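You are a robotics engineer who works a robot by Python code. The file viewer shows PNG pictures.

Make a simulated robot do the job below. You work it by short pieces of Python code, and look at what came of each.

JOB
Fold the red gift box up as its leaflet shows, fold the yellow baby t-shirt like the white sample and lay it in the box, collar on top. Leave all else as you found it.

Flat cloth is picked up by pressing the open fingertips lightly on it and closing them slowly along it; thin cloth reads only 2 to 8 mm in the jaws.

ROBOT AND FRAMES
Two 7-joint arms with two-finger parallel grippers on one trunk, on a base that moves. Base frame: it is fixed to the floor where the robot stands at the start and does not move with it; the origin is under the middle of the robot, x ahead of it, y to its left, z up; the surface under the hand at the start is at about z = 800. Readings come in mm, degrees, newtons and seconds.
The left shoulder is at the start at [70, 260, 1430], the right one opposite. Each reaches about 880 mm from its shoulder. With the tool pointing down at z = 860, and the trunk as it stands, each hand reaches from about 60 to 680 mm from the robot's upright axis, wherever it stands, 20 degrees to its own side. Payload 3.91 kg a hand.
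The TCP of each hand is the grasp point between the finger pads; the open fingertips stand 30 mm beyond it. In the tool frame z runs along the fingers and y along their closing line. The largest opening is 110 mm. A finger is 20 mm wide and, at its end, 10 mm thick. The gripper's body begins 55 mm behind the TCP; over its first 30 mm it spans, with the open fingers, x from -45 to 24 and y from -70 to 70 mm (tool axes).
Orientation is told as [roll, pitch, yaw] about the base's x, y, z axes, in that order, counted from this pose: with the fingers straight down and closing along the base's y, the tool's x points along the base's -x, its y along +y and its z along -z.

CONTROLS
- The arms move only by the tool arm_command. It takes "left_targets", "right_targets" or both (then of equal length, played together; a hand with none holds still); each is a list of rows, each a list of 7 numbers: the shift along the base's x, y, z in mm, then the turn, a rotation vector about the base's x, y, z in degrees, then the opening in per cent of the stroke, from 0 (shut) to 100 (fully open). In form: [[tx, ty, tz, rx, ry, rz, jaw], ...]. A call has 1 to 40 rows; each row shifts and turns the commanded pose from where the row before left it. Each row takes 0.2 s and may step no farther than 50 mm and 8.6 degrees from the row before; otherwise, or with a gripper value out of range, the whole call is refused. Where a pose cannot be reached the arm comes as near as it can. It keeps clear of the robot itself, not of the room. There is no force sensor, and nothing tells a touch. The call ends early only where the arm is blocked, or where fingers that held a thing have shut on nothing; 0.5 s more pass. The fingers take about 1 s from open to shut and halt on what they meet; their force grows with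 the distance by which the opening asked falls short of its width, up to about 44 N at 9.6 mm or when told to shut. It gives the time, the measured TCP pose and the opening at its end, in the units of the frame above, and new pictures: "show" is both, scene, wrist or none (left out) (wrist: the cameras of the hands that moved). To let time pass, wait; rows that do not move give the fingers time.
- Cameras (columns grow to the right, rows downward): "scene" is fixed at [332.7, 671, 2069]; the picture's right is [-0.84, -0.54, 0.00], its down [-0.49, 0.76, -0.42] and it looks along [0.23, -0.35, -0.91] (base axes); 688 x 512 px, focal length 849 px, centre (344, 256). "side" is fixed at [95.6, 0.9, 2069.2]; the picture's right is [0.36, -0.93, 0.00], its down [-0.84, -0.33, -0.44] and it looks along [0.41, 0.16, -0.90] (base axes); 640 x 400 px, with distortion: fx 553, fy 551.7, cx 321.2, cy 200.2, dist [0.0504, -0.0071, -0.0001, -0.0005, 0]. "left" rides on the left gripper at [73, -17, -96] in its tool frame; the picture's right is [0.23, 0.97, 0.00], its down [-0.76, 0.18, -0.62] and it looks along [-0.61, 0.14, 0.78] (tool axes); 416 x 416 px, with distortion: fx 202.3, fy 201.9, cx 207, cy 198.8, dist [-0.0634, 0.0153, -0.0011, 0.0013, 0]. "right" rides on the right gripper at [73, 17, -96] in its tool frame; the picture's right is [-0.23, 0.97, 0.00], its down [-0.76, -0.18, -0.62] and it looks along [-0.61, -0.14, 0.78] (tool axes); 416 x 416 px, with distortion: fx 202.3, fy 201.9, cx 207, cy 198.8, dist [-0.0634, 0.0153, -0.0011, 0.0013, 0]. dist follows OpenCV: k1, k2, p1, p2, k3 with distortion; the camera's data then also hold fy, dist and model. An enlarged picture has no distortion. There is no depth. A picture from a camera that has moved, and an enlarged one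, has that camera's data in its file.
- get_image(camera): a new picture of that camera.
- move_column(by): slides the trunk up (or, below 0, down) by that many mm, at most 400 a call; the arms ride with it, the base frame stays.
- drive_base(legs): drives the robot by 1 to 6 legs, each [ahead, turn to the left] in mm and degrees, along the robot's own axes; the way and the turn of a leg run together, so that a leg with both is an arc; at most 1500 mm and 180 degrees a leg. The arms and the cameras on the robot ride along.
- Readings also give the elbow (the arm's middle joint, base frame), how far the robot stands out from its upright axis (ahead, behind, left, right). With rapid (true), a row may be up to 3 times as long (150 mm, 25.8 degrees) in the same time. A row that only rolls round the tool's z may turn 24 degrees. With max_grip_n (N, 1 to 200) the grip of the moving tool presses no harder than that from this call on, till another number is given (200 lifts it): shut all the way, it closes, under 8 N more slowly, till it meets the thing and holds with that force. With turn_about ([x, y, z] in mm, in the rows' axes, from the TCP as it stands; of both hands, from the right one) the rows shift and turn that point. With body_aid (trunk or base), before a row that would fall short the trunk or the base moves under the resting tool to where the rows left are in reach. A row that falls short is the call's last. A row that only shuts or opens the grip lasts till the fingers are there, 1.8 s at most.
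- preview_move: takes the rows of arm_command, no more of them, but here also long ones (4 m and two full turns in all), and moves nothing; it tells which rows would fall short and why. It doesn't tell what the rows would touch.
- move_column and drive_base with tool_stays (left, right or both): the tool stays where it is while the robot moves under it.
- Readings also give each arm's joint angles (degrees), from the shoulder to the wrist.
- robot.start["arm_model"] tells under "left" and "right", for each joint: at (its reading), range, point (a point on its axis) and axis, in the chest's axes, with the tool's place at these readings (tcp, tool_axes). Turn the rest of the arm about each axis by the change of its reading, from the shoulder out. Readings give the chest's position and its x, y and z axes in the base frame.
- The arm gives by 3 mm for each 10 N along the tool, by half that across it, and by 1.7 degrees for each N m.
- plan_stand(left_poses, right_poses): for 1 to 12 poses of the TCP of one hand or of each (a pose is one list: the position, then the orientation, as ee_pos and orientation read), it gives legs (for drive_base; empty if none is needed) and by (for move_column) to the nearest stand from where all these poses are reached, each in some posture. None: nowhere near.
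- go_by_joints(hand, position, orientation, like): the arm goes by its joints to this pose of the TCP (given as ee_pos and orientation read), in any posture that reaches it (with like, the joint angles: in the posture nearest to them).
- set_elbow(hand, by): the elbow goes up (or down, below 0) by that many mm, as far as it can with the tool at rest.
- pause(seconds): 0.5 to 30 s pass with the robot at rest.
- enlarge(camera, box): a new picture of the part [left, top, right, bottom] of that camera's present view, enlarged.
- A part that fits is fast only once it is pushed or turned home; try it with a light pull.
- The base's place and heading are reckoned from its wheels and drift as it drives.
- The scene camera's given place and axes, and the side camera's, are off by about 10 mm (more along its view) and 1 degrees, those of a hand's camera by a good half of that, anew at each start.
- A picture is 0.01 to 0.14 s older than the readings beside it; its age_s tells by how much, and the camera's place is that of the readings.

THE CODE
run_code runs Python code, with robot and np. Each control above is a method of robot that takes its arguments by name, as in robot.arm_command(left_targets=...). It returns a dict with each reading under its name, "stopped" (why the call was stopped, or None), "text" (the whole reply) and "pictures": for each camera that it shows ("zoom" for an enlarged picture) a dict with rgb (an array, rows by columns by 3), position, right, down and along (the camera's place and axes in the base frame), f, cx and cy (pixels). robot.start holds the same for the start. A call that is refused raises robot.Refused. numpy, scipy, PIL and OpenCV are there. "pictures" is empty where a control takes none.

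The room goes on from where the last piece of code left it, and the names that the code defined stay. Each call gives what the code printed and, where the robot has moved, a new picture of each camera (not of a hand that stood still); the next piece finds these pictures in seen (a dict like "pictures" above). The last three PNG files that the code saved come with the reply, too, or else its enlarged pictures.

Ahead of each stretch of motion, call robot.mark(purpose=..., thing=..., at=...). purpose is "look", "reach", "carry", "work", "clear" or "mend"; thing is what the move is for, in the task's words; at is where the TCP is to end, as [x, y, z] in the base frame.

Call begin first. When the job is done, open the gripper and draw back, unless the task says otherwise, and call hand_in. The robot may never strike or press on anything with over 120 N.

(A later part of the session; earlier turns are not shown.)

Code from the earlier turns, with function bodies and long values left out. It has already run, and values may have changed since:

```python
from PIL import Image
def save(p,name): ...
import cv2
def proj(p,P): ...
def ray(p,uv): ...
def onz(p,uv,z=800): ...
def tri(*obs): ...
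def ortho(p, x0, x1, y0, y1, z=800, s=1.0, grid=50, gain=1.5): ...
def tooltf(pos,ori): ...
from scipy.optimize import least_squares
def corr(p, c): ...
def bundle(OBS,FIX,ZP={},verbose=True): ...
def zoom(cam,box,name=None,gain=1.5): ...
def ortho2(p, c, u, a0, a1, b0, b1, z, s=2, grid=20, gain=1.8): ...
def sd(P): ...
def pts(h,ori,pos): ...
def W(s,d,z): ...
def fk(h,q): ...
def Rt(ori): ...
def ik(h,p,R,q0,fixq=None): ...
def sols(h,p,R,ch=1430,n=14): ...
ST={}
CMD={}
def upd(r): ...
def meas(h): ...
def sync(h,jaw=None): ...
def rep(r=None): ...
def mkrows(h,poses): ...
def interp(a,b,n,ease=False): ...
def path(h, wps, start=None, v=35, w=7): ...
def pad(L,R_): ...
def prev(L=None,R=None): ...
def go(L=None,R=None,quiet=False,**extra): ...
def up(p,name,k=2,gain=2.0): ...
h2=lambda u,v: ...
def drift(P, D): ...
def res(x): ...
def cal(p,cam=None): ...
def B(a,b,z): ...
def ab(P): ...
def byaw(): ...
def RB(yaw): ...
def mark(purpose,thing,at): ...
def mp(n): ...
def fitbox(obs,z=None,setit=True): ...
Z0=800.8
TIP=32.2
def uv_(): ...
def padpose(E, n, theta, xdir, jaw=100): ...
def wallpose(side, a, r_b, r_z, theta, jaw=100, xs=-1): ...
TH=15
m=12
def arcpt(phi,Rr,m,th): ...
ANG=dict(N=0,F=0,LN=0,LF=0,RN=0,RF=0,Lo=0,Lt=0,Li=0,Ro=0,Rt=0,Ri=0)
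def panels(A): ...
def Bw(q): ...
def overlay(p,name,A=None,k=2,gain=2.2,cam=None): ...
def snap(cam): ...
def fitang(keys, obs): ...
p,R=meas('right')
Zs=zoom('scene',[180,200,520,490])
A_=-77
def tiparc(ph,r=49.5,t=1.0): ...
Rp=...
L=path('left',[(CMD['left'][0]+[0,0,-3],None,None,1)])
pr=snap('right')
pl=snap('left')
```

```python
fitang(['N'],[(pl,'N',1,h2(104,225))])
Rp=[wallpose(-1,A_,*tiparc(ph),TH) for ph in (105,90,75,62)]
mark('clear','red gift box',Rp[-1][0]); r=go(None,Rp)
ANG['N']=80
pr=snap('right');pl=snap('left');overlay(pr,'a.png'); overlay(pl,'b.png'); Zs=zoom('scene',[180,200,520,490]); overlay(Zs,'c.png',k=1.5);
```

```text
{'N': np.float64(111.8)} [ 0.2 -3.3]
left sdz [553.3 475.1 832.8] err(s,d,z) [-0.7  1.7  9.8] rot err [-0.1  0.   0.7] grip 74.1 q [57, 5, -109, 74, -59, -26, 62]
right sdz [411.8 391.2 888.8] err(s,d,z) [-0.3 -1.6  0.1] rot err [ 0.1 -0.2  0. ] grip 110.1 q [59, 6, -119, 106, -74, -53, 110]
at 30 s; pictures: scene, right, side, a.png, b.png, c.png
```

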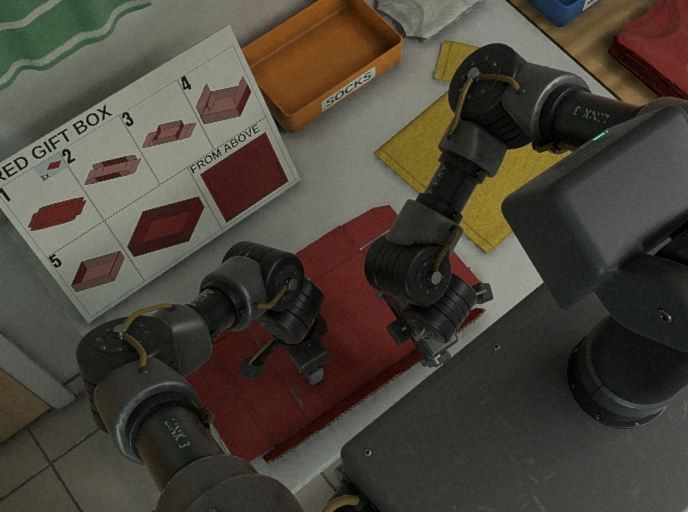

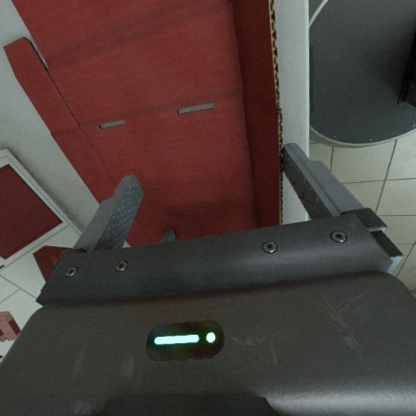

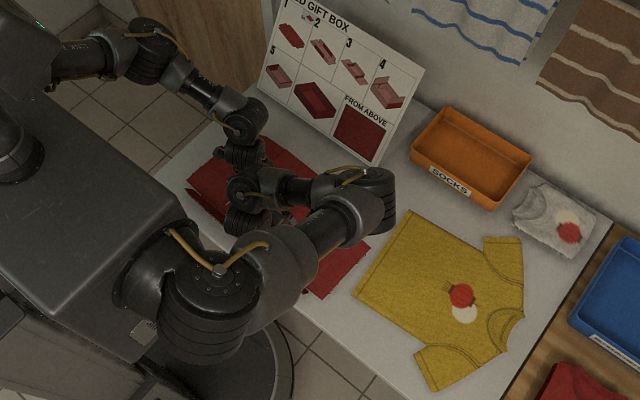

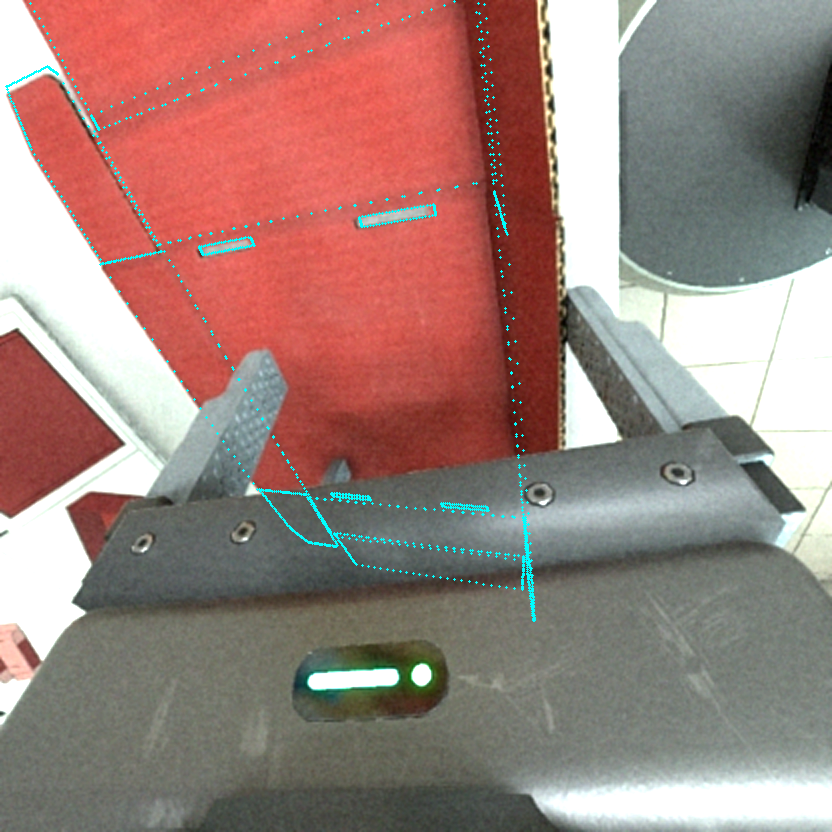

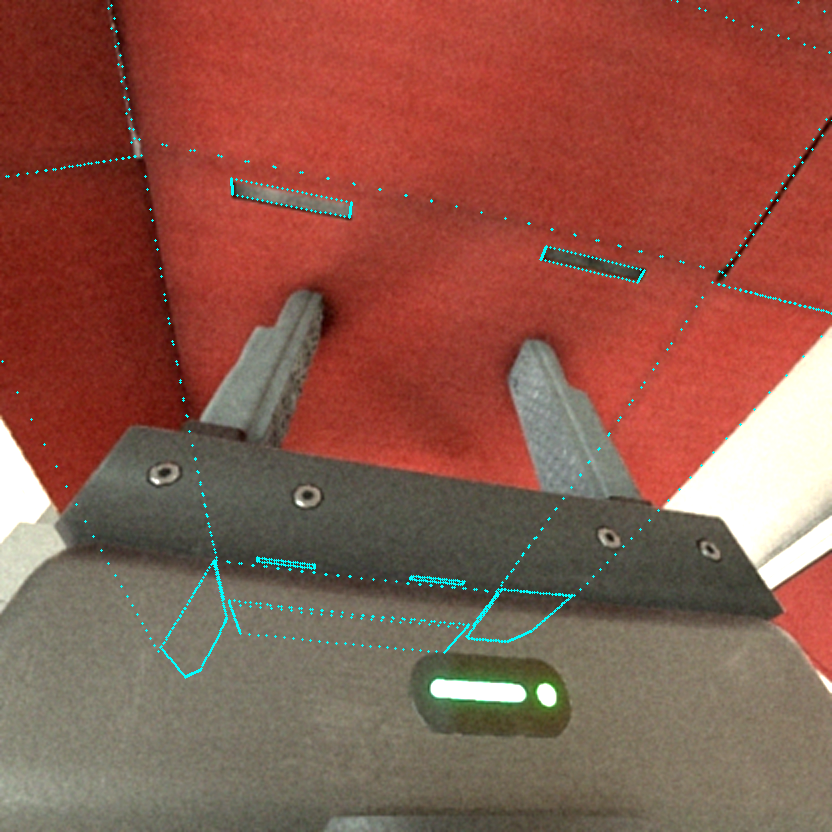

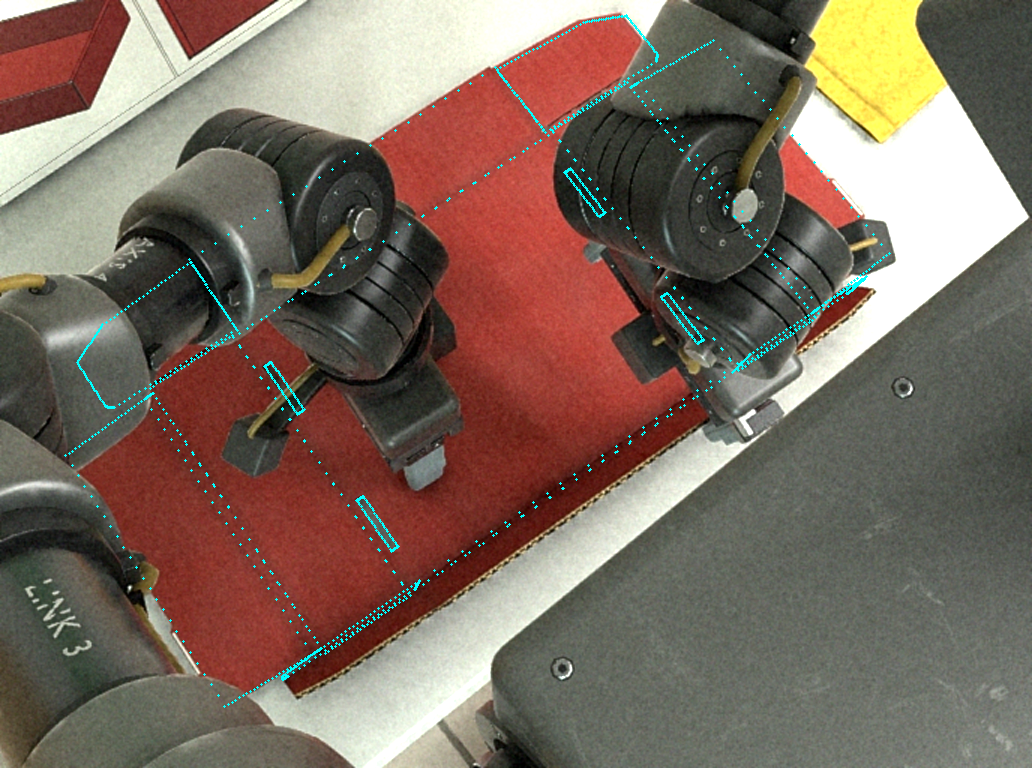

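```python
fitang(['N'],[(pr,'N',2,h2(556,217)),(Zs,'LN',3,(297/1.5,697/1.5))])
q=zoom('right',[240,110,340,210]); up(q,'a.png',gain=3)
p,R=meas('right'); print('tip',ab(p+R@[0,55,TIP])-[0,0,Z0]); print(panels(ANG)['N'])
```

```text
{'N': np.float64(63.7)} [ 2.6  2.6 -2.8 -2.4]
tip [ -77.2 -119.4   42.6]
[[ 112.4         -93.8           0.        ]
 [ 112.4        -119.31322478   51.52984923]
 [-112.4        -119.31322478   51.52984923]
 [-112.4         -93.8           0.        ]]
at 30 s; pictures: a.png
```

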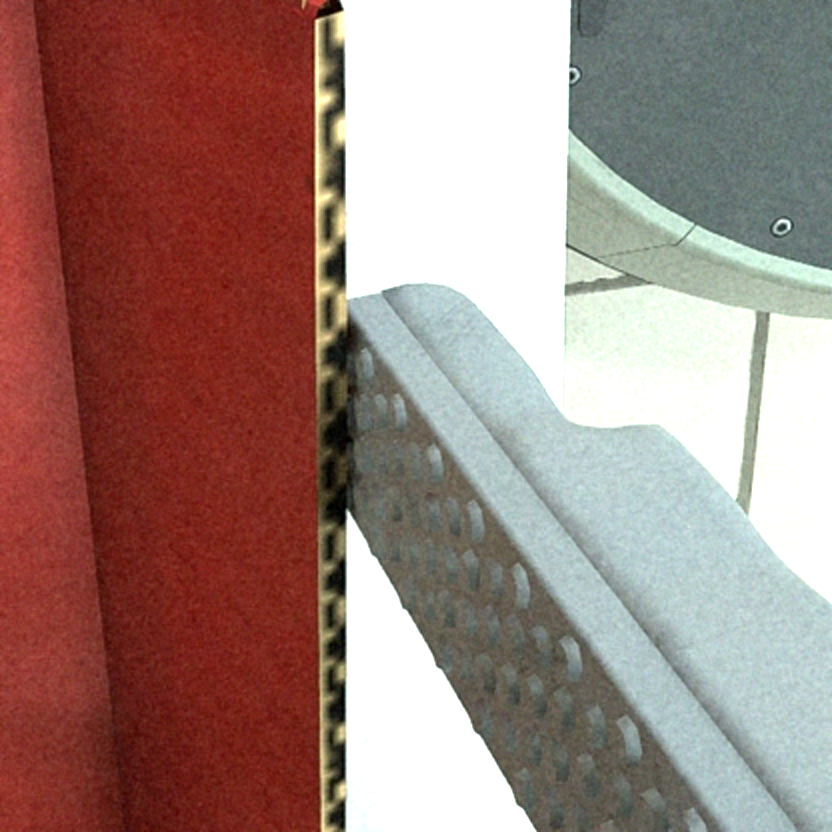

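```python
Rp=[wallpose(-1,A_,*tiparc(ph),TH) for ph in (50,40)]
r=go(None,Rp)
pr=snap('right');overlay(pr,'a.png'); Zs=zoom('scene',[180,200,520,490]); overlay(Zs,'c.png',k=1.5);
```

```text
left sdz [553.3 475.1 832.8] err(s,d,z) [-0.7  1.7  9.8] rot err [-0.1  0.   0.7] grip 74.1 q [57, 5, -109, 74, -59, -26, 62]
right sdz [412.2 378.  876.8] err(s,d,z) [-0.8 -0.4  0.3] rot err [ 0.1 -0.3 -0. ] grip 110.1 q [56, 5, -120, 105, -73, -55, 110]
at 30 s; pictures: scene, right, side, a.png, c.png
```

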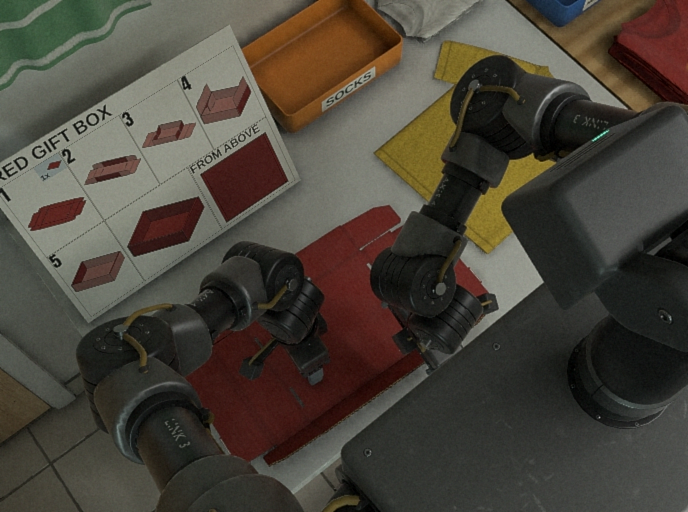

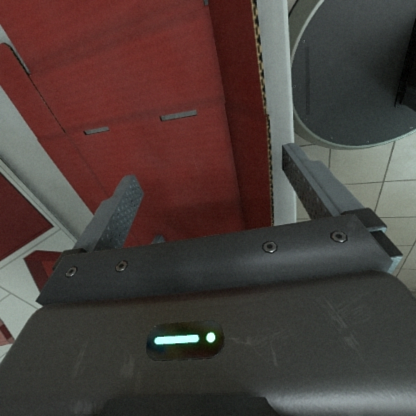

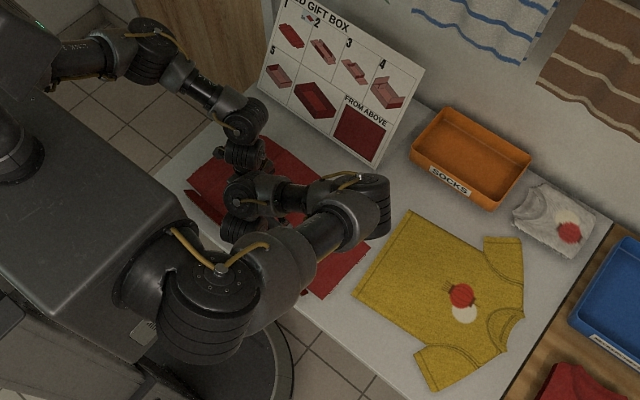

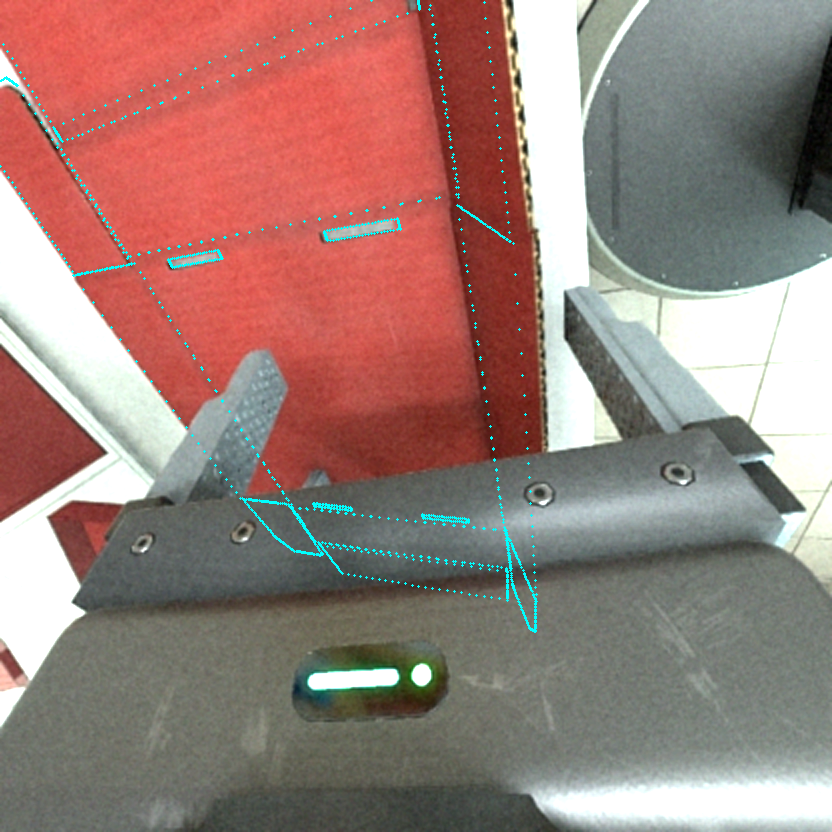

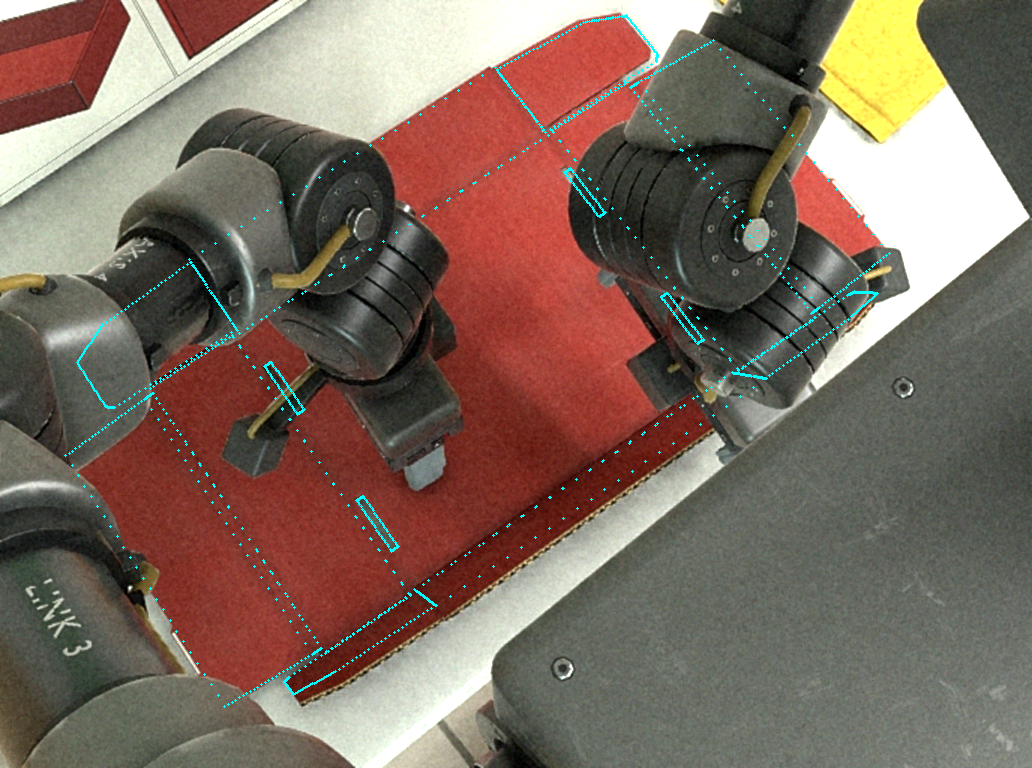

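```python
fitang(['N'],[(pr,'N',2,h2(529,230)),(Zs,'LN',3,(300/1.5,703/1.5))])
```

```text
{'N': np.float64(57.1)} [ 2.4  3.4 -1.9 -1.8]
at 30 s; pictures: none, as the robot has not moved
```

```python
L=path('left',[(B(70,3,837),RB(-90),None,2),(B(65,25,837),None,None,1),(B(65,25,823),None,None,2)])
Rp=[CMD['right']]*3+[wallpose(-1,A_,*tiparc(ph),TH) for ph in (48,56,68,82,96,110,122,132,138)]
mark('work','red gift box',Rp[-1][0]); r=go(L,Rp)
ANG['N']=132
pr=snap('right');pl=snap('left');overlay(pr,'a.png'); overlay(pl,'b.png');
```

```text
left sdz [547.2 500.  832.8] err(s,d,z) [-0.3  0.2  9.8] rot err [0. 0. 0.] grip 74.4 q [58, 2, -110, 67, -58, -22, 60]
right sdz [408.7 452.1 882. ] err(s,d,z) [ 0.4 -0.7  2.7] rot err [0.4 0.2 0. ] grip 110.1 q [62, 10, -117, 98, -63, -47, 92]
at 33 s; pictures: scene, right, left, side, a.png, b.png
```

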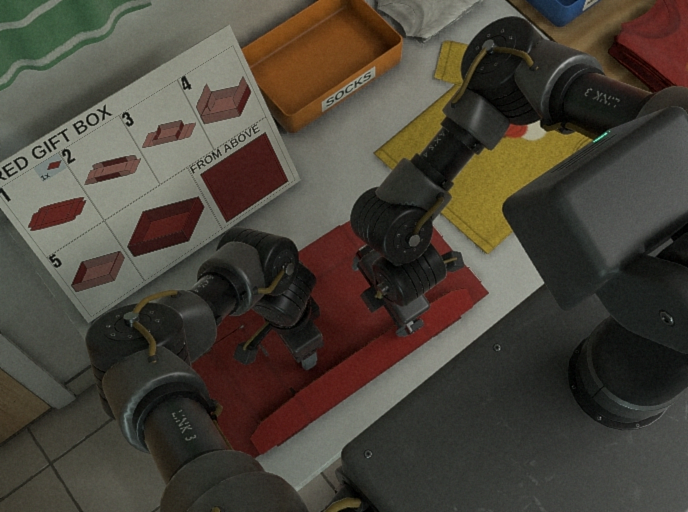

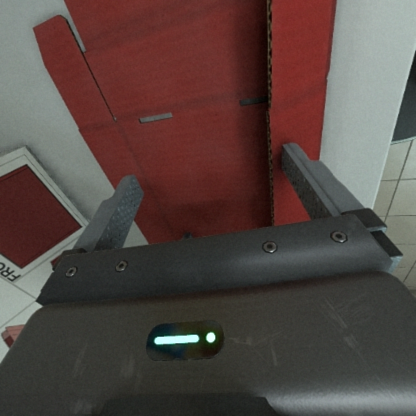

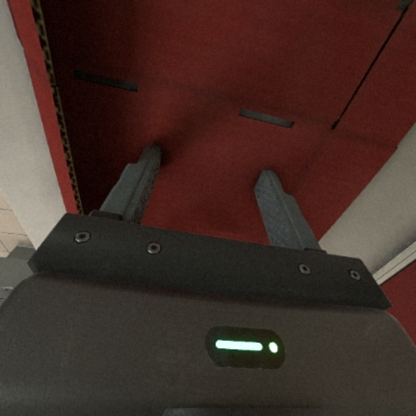

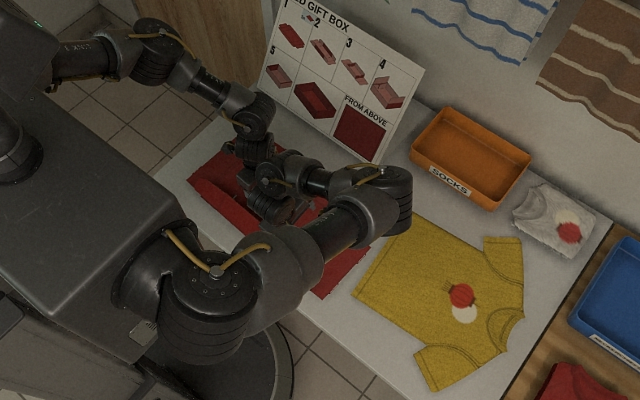

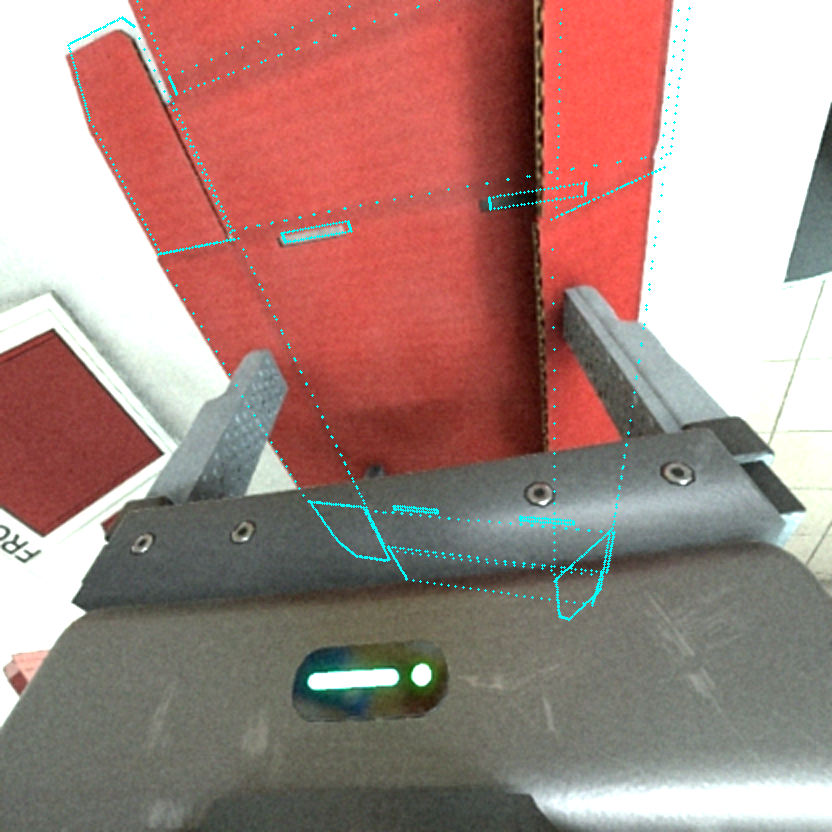

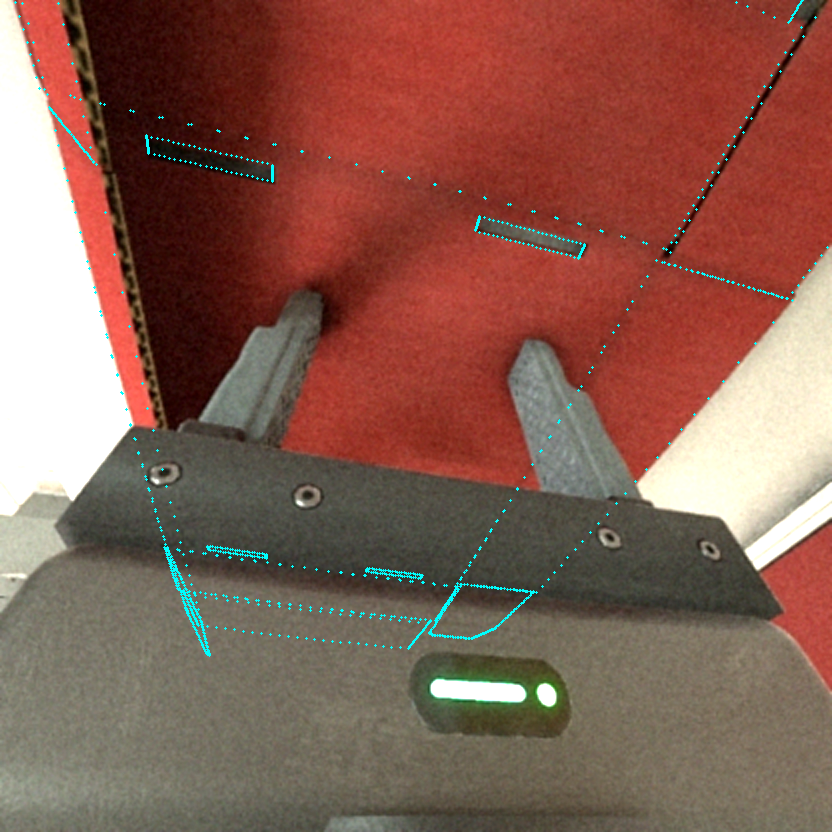

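```python
Rp=[wallpose(-1,A_,*tiparc(ph),TH) for ph in (146,153,153)]
mark('work','red gift box',Rp[-1][0]); r=go(None,Rp)
ANG['N']=150
pl=snap('left'); overlay(pl,'b.png')
Rp=[wallpose(-1,A_,*tiparc(ph),TH) for ph in (140,122,102,84,70)]
mark('clear','red gift box',Rp[-1][0]); r=go(None,Rp)
ANG['N']=90
pr=snap('right');overlay(pr,'a.png'); Zs=zoom('scene',[180,200,520,490]); overlay(Zs,'c.png',k=1.5);
```

```text
left sdz [547.2 500.  832.8] err(s,d,z) [-0.3  0.2  9.8] rot err [0. 0. 0.] grip 74.4 q [58, 2, -110, 67, -58, -22, 60]
right sdz [408.5 459.  874.7] err(s,d,z) [ 0.7 -1.4  5.9] rot err [0.7 0.9 0.1] grip 110.1 q [61, 10, -117, 96, -60, -45, 88]
left sdz [547.2 500.  832.8] err(s,d,z) [-0.3  0.2  9.8] rot err [0. 0. 0.] grip 74.4 q [58, 2, -110, 67, -58, -22, 60]
right sdz [411.6 398.7 892.3] err(s,d,z) [-0.1 -0.3  0.7] rot err [ 0.2 -0.3 -0.1] grip 110.1 q [59, 6, -118, 106, -74, -53, 109]
at 37 s; pictures: scene, right, side, b.png, a.png, c.png
```

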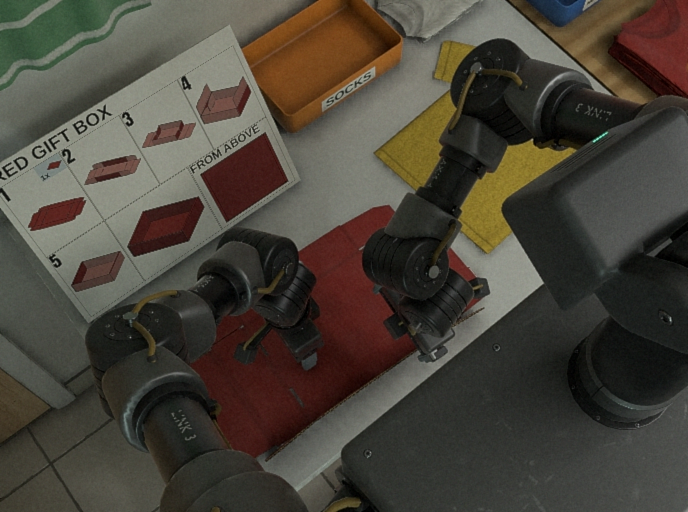

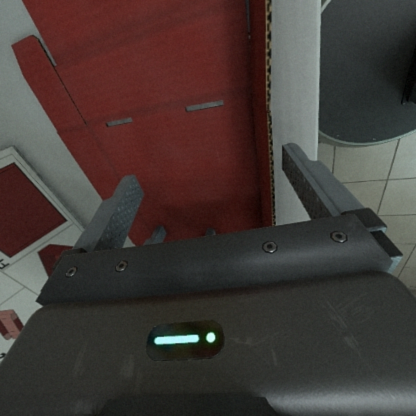

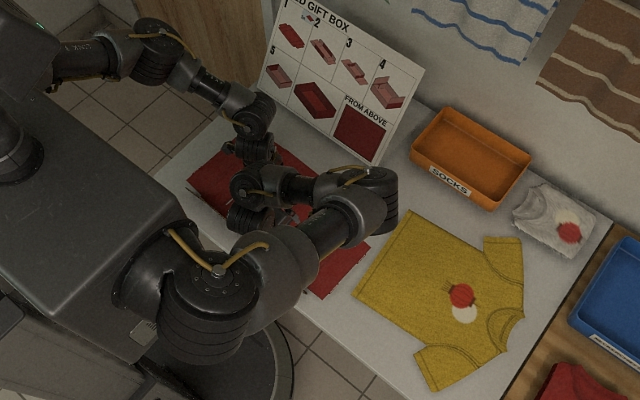

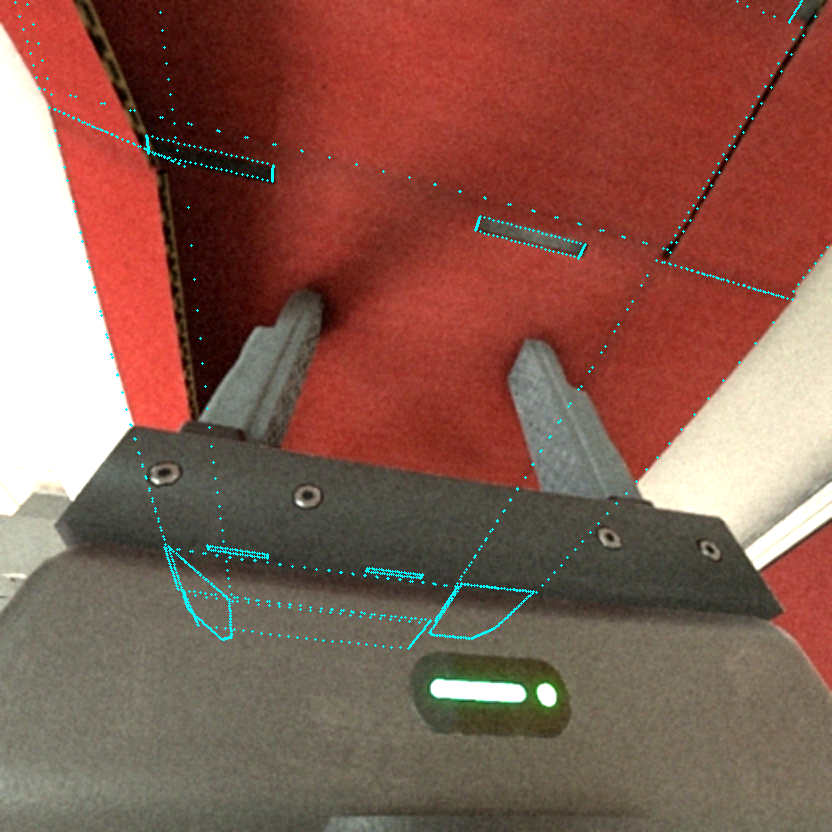

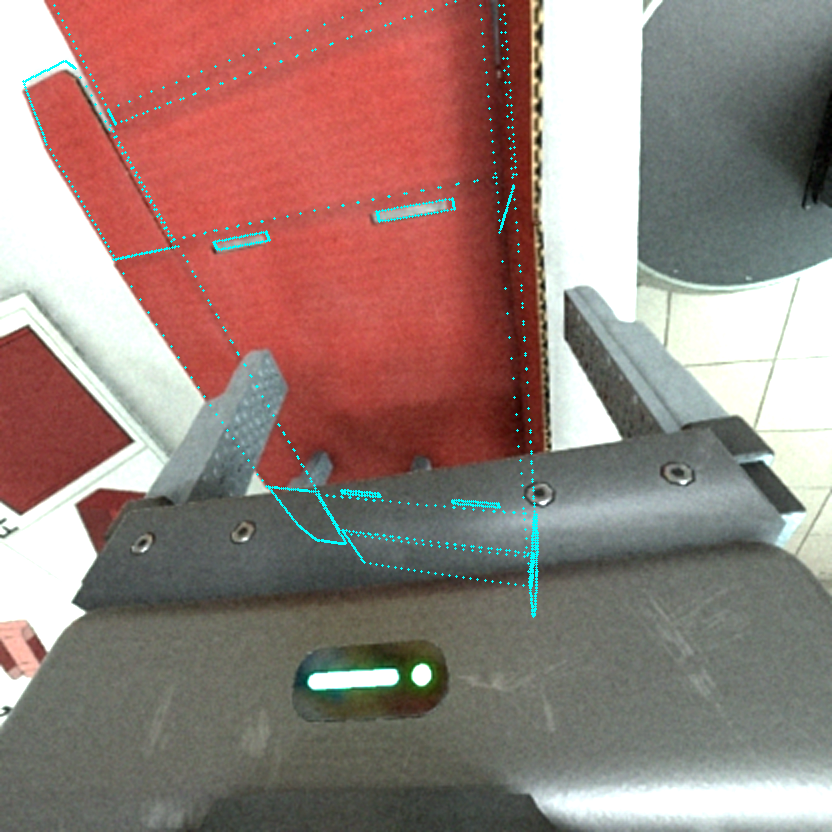

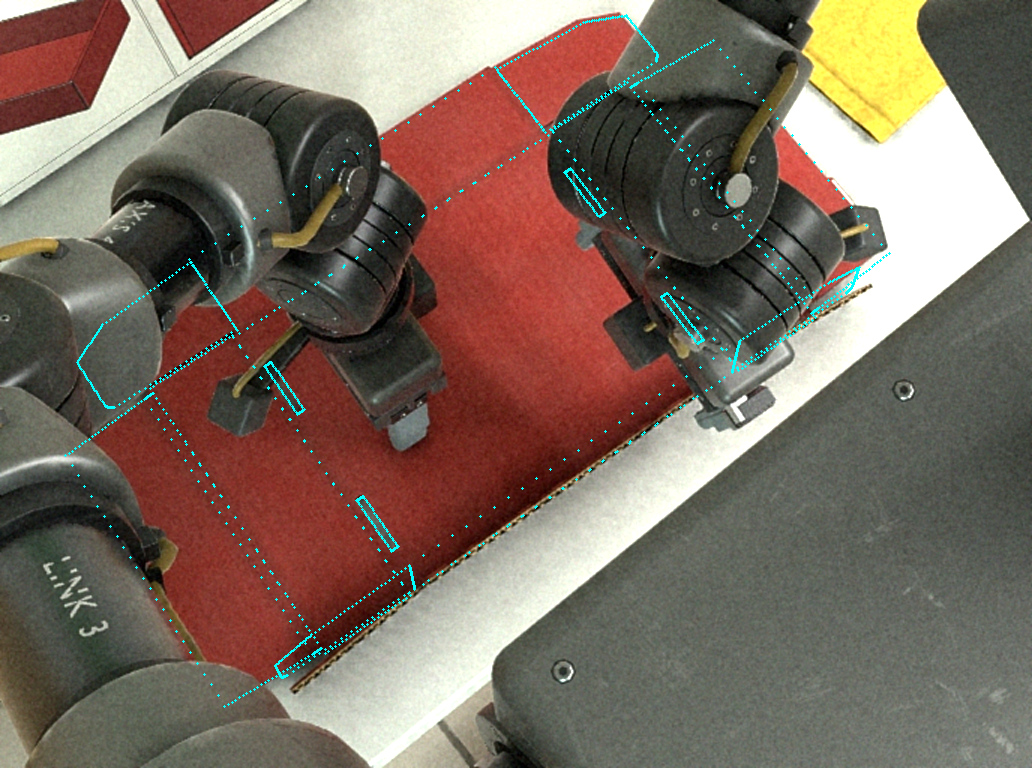

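```python
fitbox([(pr,'RNslot',h2(410,211)),(pr,'RFslot',h2(240,242)),(pr,'RFwall',h2(116,261)),(pr,'RFtip',h2(27,92)),(pl,'LNslot',h2(211,159)),(pl,'LFslot',h2(531,237)),(pl,'LFnotch',h2(666,256))],z=Z0)
fitang(['N'],[(pr,'N',2,h2(533,222))])
A_=-58; TF=2
def lift_pose(h,dz): return (CMD[h][0]+[0,0,dz],None,None,1)
pf=lambda rb,rz,th=TF: wallpose(1,A_,rb,rz,th)
L=path('left',[lift_pose('left',14),(B(60,-22,838),RB(-90),91,4),(B(60,-22,822),None,None,3)])
Rp=path('right',[(CMD['right'][0]+[0,0,28],None,None,1),(*pf(30,70),5),(*pf(65,25),2),(*pf(64.5,3),2),(*pf(64.5,-3.2),1)])
full=Rp+[pf(*arcpt(ph,54,0.7,TF)) for ph in range(0,76,15)]+[pf(*tiparc(ph)) for ph in range(90,151,15)]
prev(L,full)
```

```text
box s,d,rot,z [484.78 471.62  -3.14 802.5 ] res [ 0.1 -0.1 -0.7  0.5 -1.3  0.7 -2.2 -2.4 -0.3 -0.6  0.4 -1.5 -0.5 -1.1]
{'N': np.float64(78.0)} [0.3 1.3]
preview: every row is in reach
at 37 s; pictures: scene, side
```

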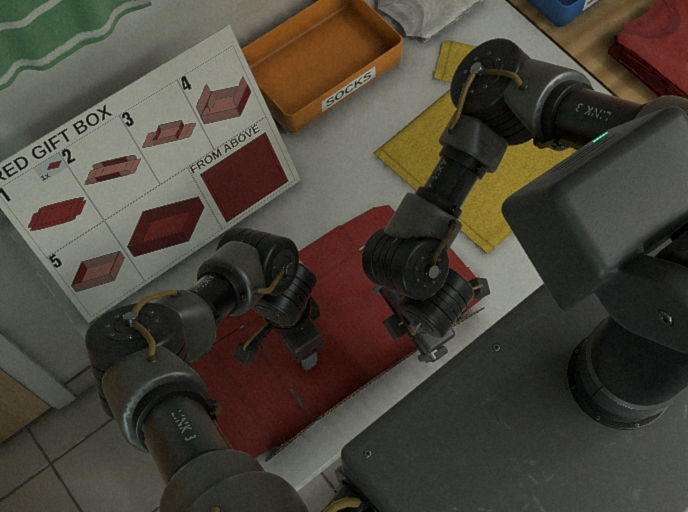

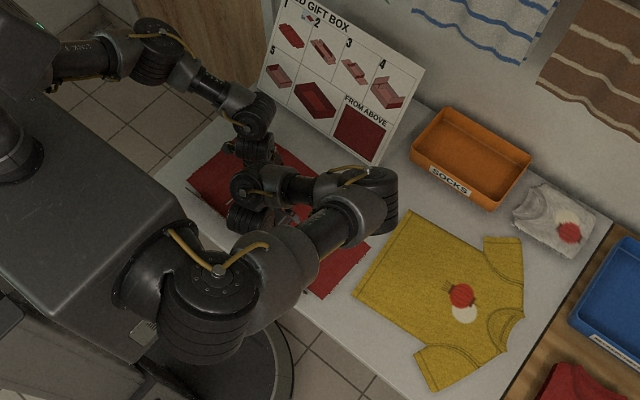

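```python
mark('reach','red gift box',Rp[-1][0]); r=go(L,Rp)
def tipR(sy): p,R=meas('right'); return ab(p+R@[0,sy*ST['right_grip_width']/2,TIP])-[0,0,Z0]
def tipL(sy): p,R=meas('left'); return ab(p+R@[0,sy*ST['left_grip_width']/2,TIP])-[0,0,Z0]
print(tipR(-1),tipR(1),tipL(1),tipL(-1))
pr=snap('right');overlay(pr,'a.png'); q=zoom('right',[70,110,190,230]); up(q,'b.png',gain=2.5)
```

```text
left sdz [546.1 452.5 832.7] err(s,d,z) [ 0.2 -0.4 10.7] rot err [ 0.1 -0.   0.2] grip 99.6 q [55, 4, -109, 76, -61, -29, 67]
right sdz [421.5 571.8 832.4] err(s,d,z) [ 0.4 -0.9  0.7] rot err [-0.1 -0.3 -0. ] grip 110.1 q [63, -1, -118, 51, -53, -4, 61]
[-57.7 157.6  -2.2] [-57.7  47.6   1. ] [60.4 27.4 -0.3] [ 60.1 -72.2  -0.3]
at 39 s; pictures: scene, right, left, side, a.png, b.png
```

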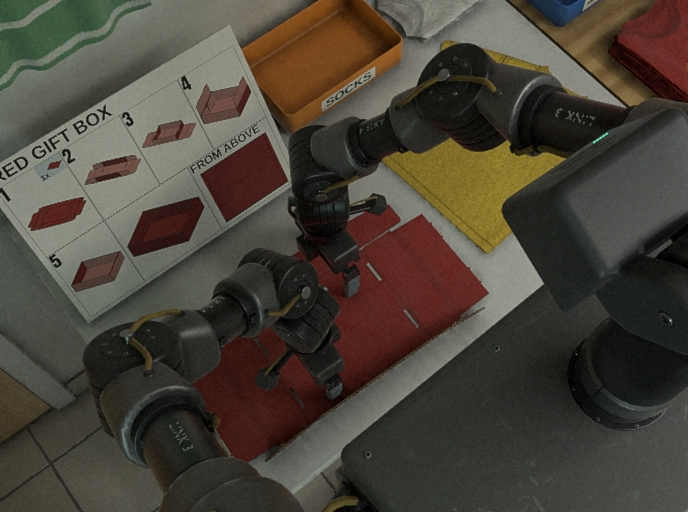

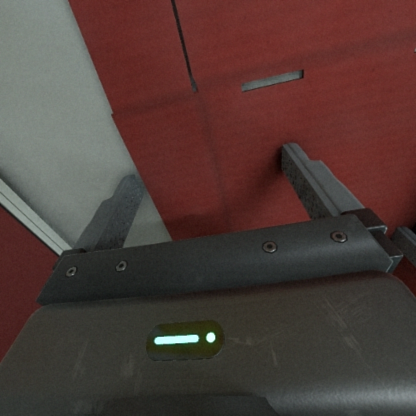

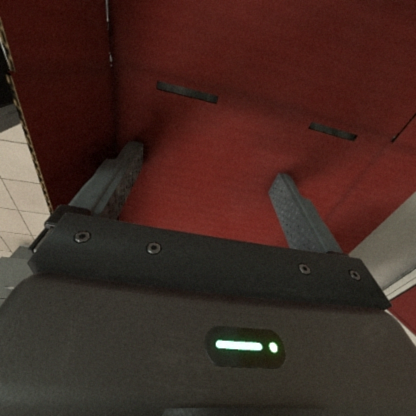

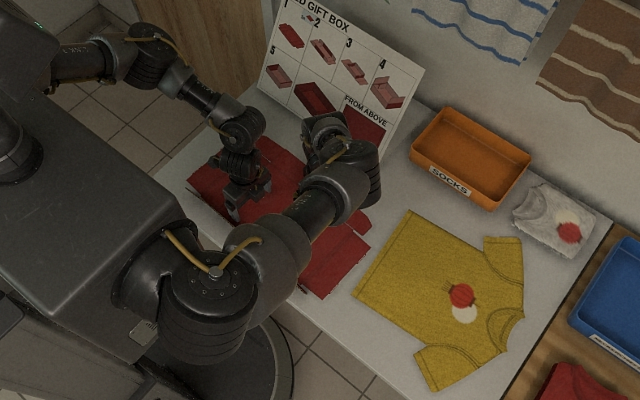

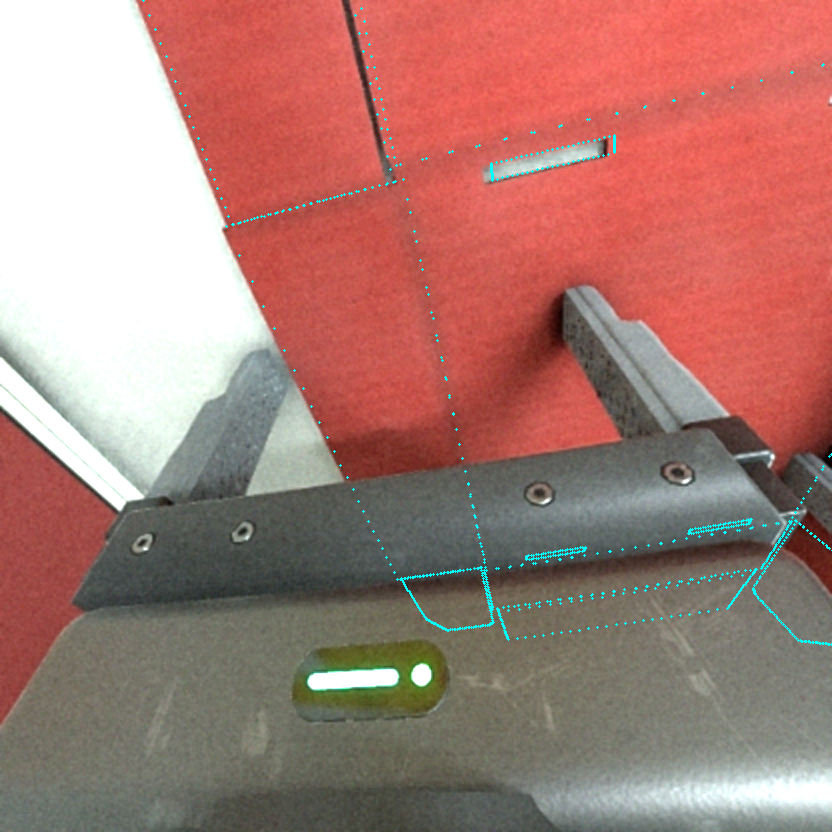

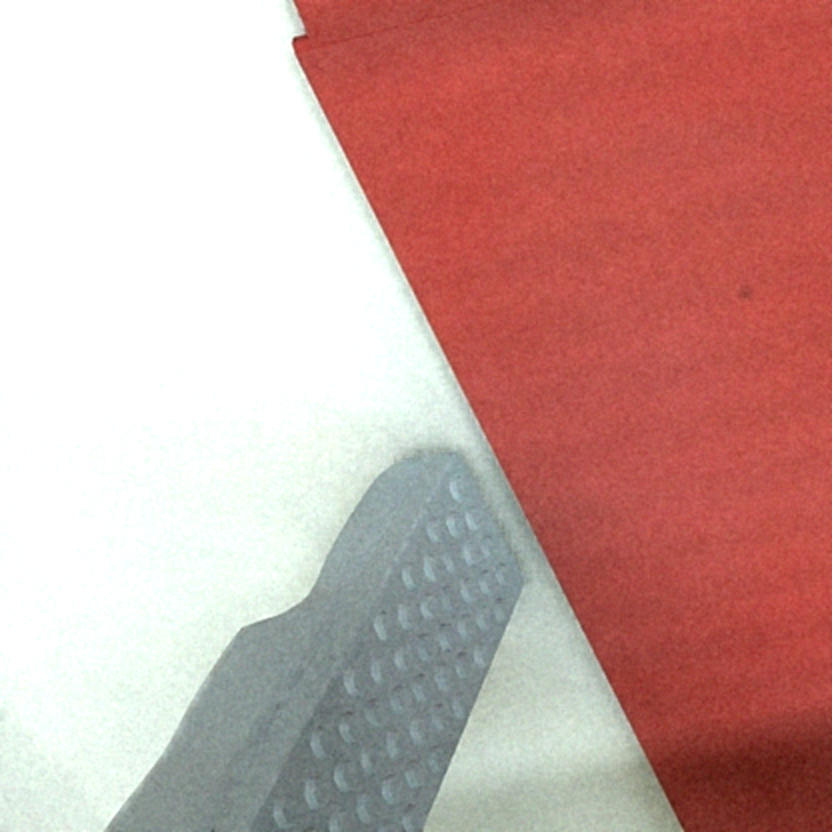

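```python
pl=snap('left')
fitbox([(pr,'RFslot',h2(546,161)),(pr,'RFwall',h2(224,228)),(pr,'RFnotch',h2(390,180)),(pl,'LNslot',(186.5,92)),(pl,'LFslot',(333,131.5))],z=Z0)
print(tipR(-1))
Rp=[pf(58,-3.8),pf(55.5,-3.8),pf(54,-3.6)]
mark('work','red gift box',Rp[-1][0]); r=go(None,Rp); print(tipR(-1),tipR(1))
pr=snap('right');overlay(pr,'a.png'); q=zoom('right',[70,110,190,230]); up(q,'b.png',gain=2.5)
```

```text
box s,d,rot,z [484.41 472.57  -2.75 802.5 ] res [ 0.2 -1.  -1.   0.8  0.4 -0.4  0.2 -0.3 -0.  -1. ]
[-58.4 156.2  -2.2]
left sdz [546.1 452.5 832.7] err(s,d,z) [ 0.2 -0.4 10.7] rot err [ 0.1 -0.   0.2] grip 99.6 q [55, 4, -109, 77, -61, -29, 67]
right sdz [421.3 567.  832.1] err(s,d,z) [-0.7  3.3  0.8] rot err [-0.3 -0.7 -0.1] grip 110.1 q [63, 0, -118, 54, -53, -6, 62]
[-58.6 151.7  -2. ] [-58.4  41.6   0.3]
at 40 s; pictures: scene, right, side, a.png, b.png
```

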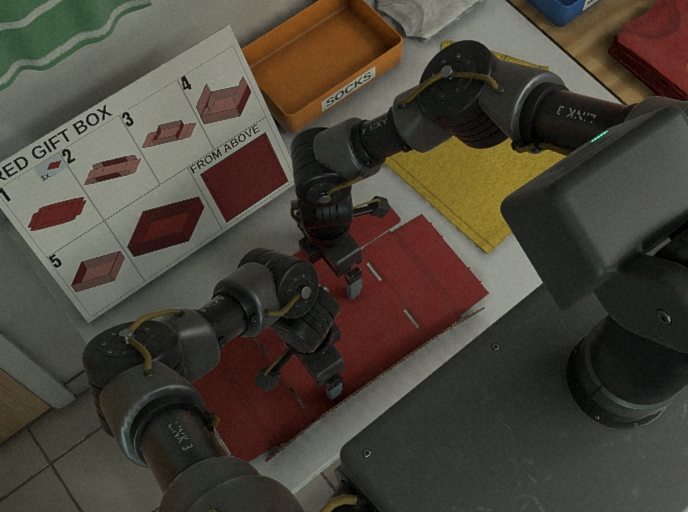

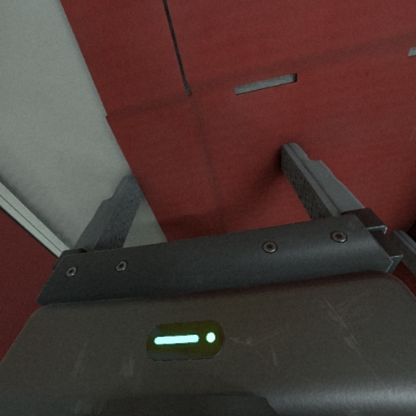

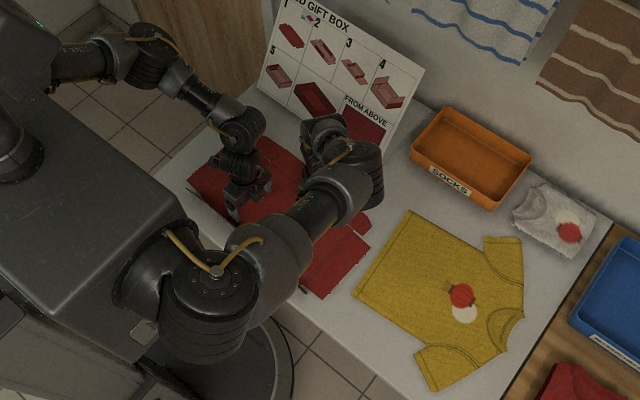

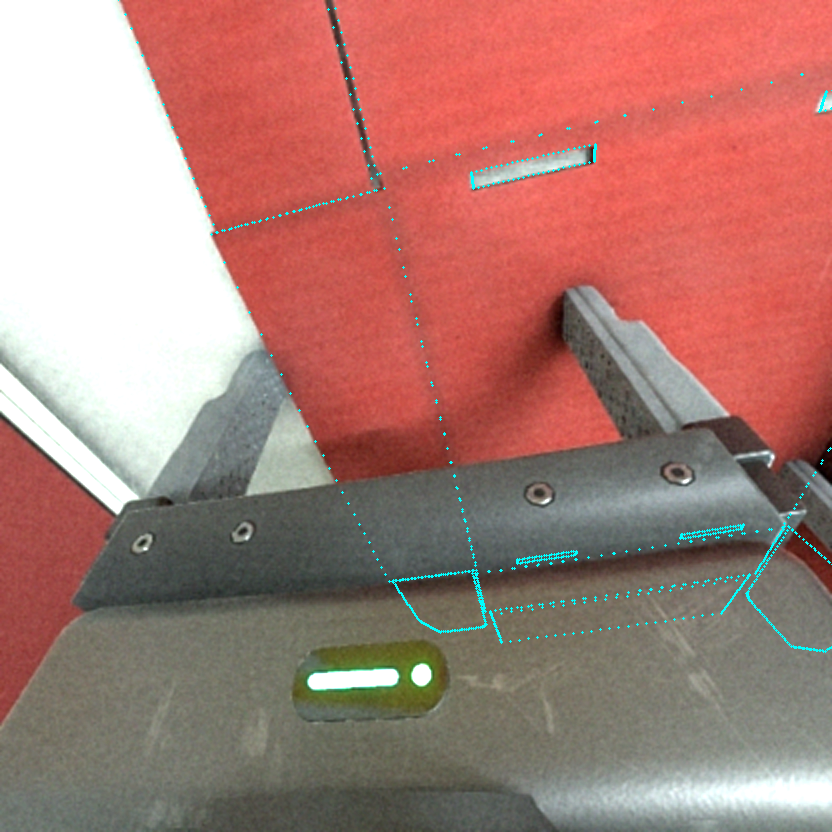

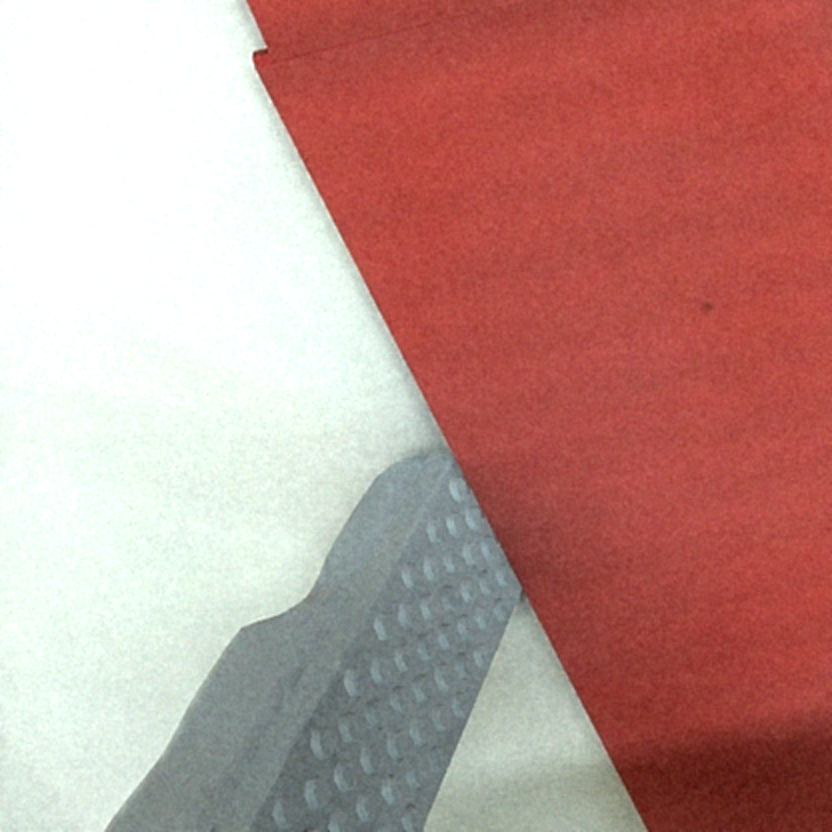

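```python
Rp=[pf(*arcpt(ph,53.7,0.9,TF)) for ph in (0,3,8,15,24,35)]
mark('work','red gift box',Rp[-1][0]); r=go(None,Rp); print(tipR(-1),tipR(1))
ANG['F']=33
pr=snap('right');overlay(pr,'a.png'); q=zoom('right',[70,110,190,230]); up(q,'b.png',gain=2.5)
```

```text
left sdz [545.8 452.3 832.7] err(s,d,z) [-0.1 -0.6 10.7] rot err [ 0.1 -0.  -0.1] grip 99.6 q [55, 4, -109, 76, -60, -29, 67]
right sdz [422.2 553.4 865.2] err(s,d,z) [-0.3 -0.2  1.1] rot err [-0.1 -0.4  0. ] grip 110.1 q [66, 3, -117, 65, -56, -9, 68]
[-58.3 137.9  30.7] [-58.3  27.8  33.7]
at 42 s; pictures: scene, right, side, a.png, b.png
```

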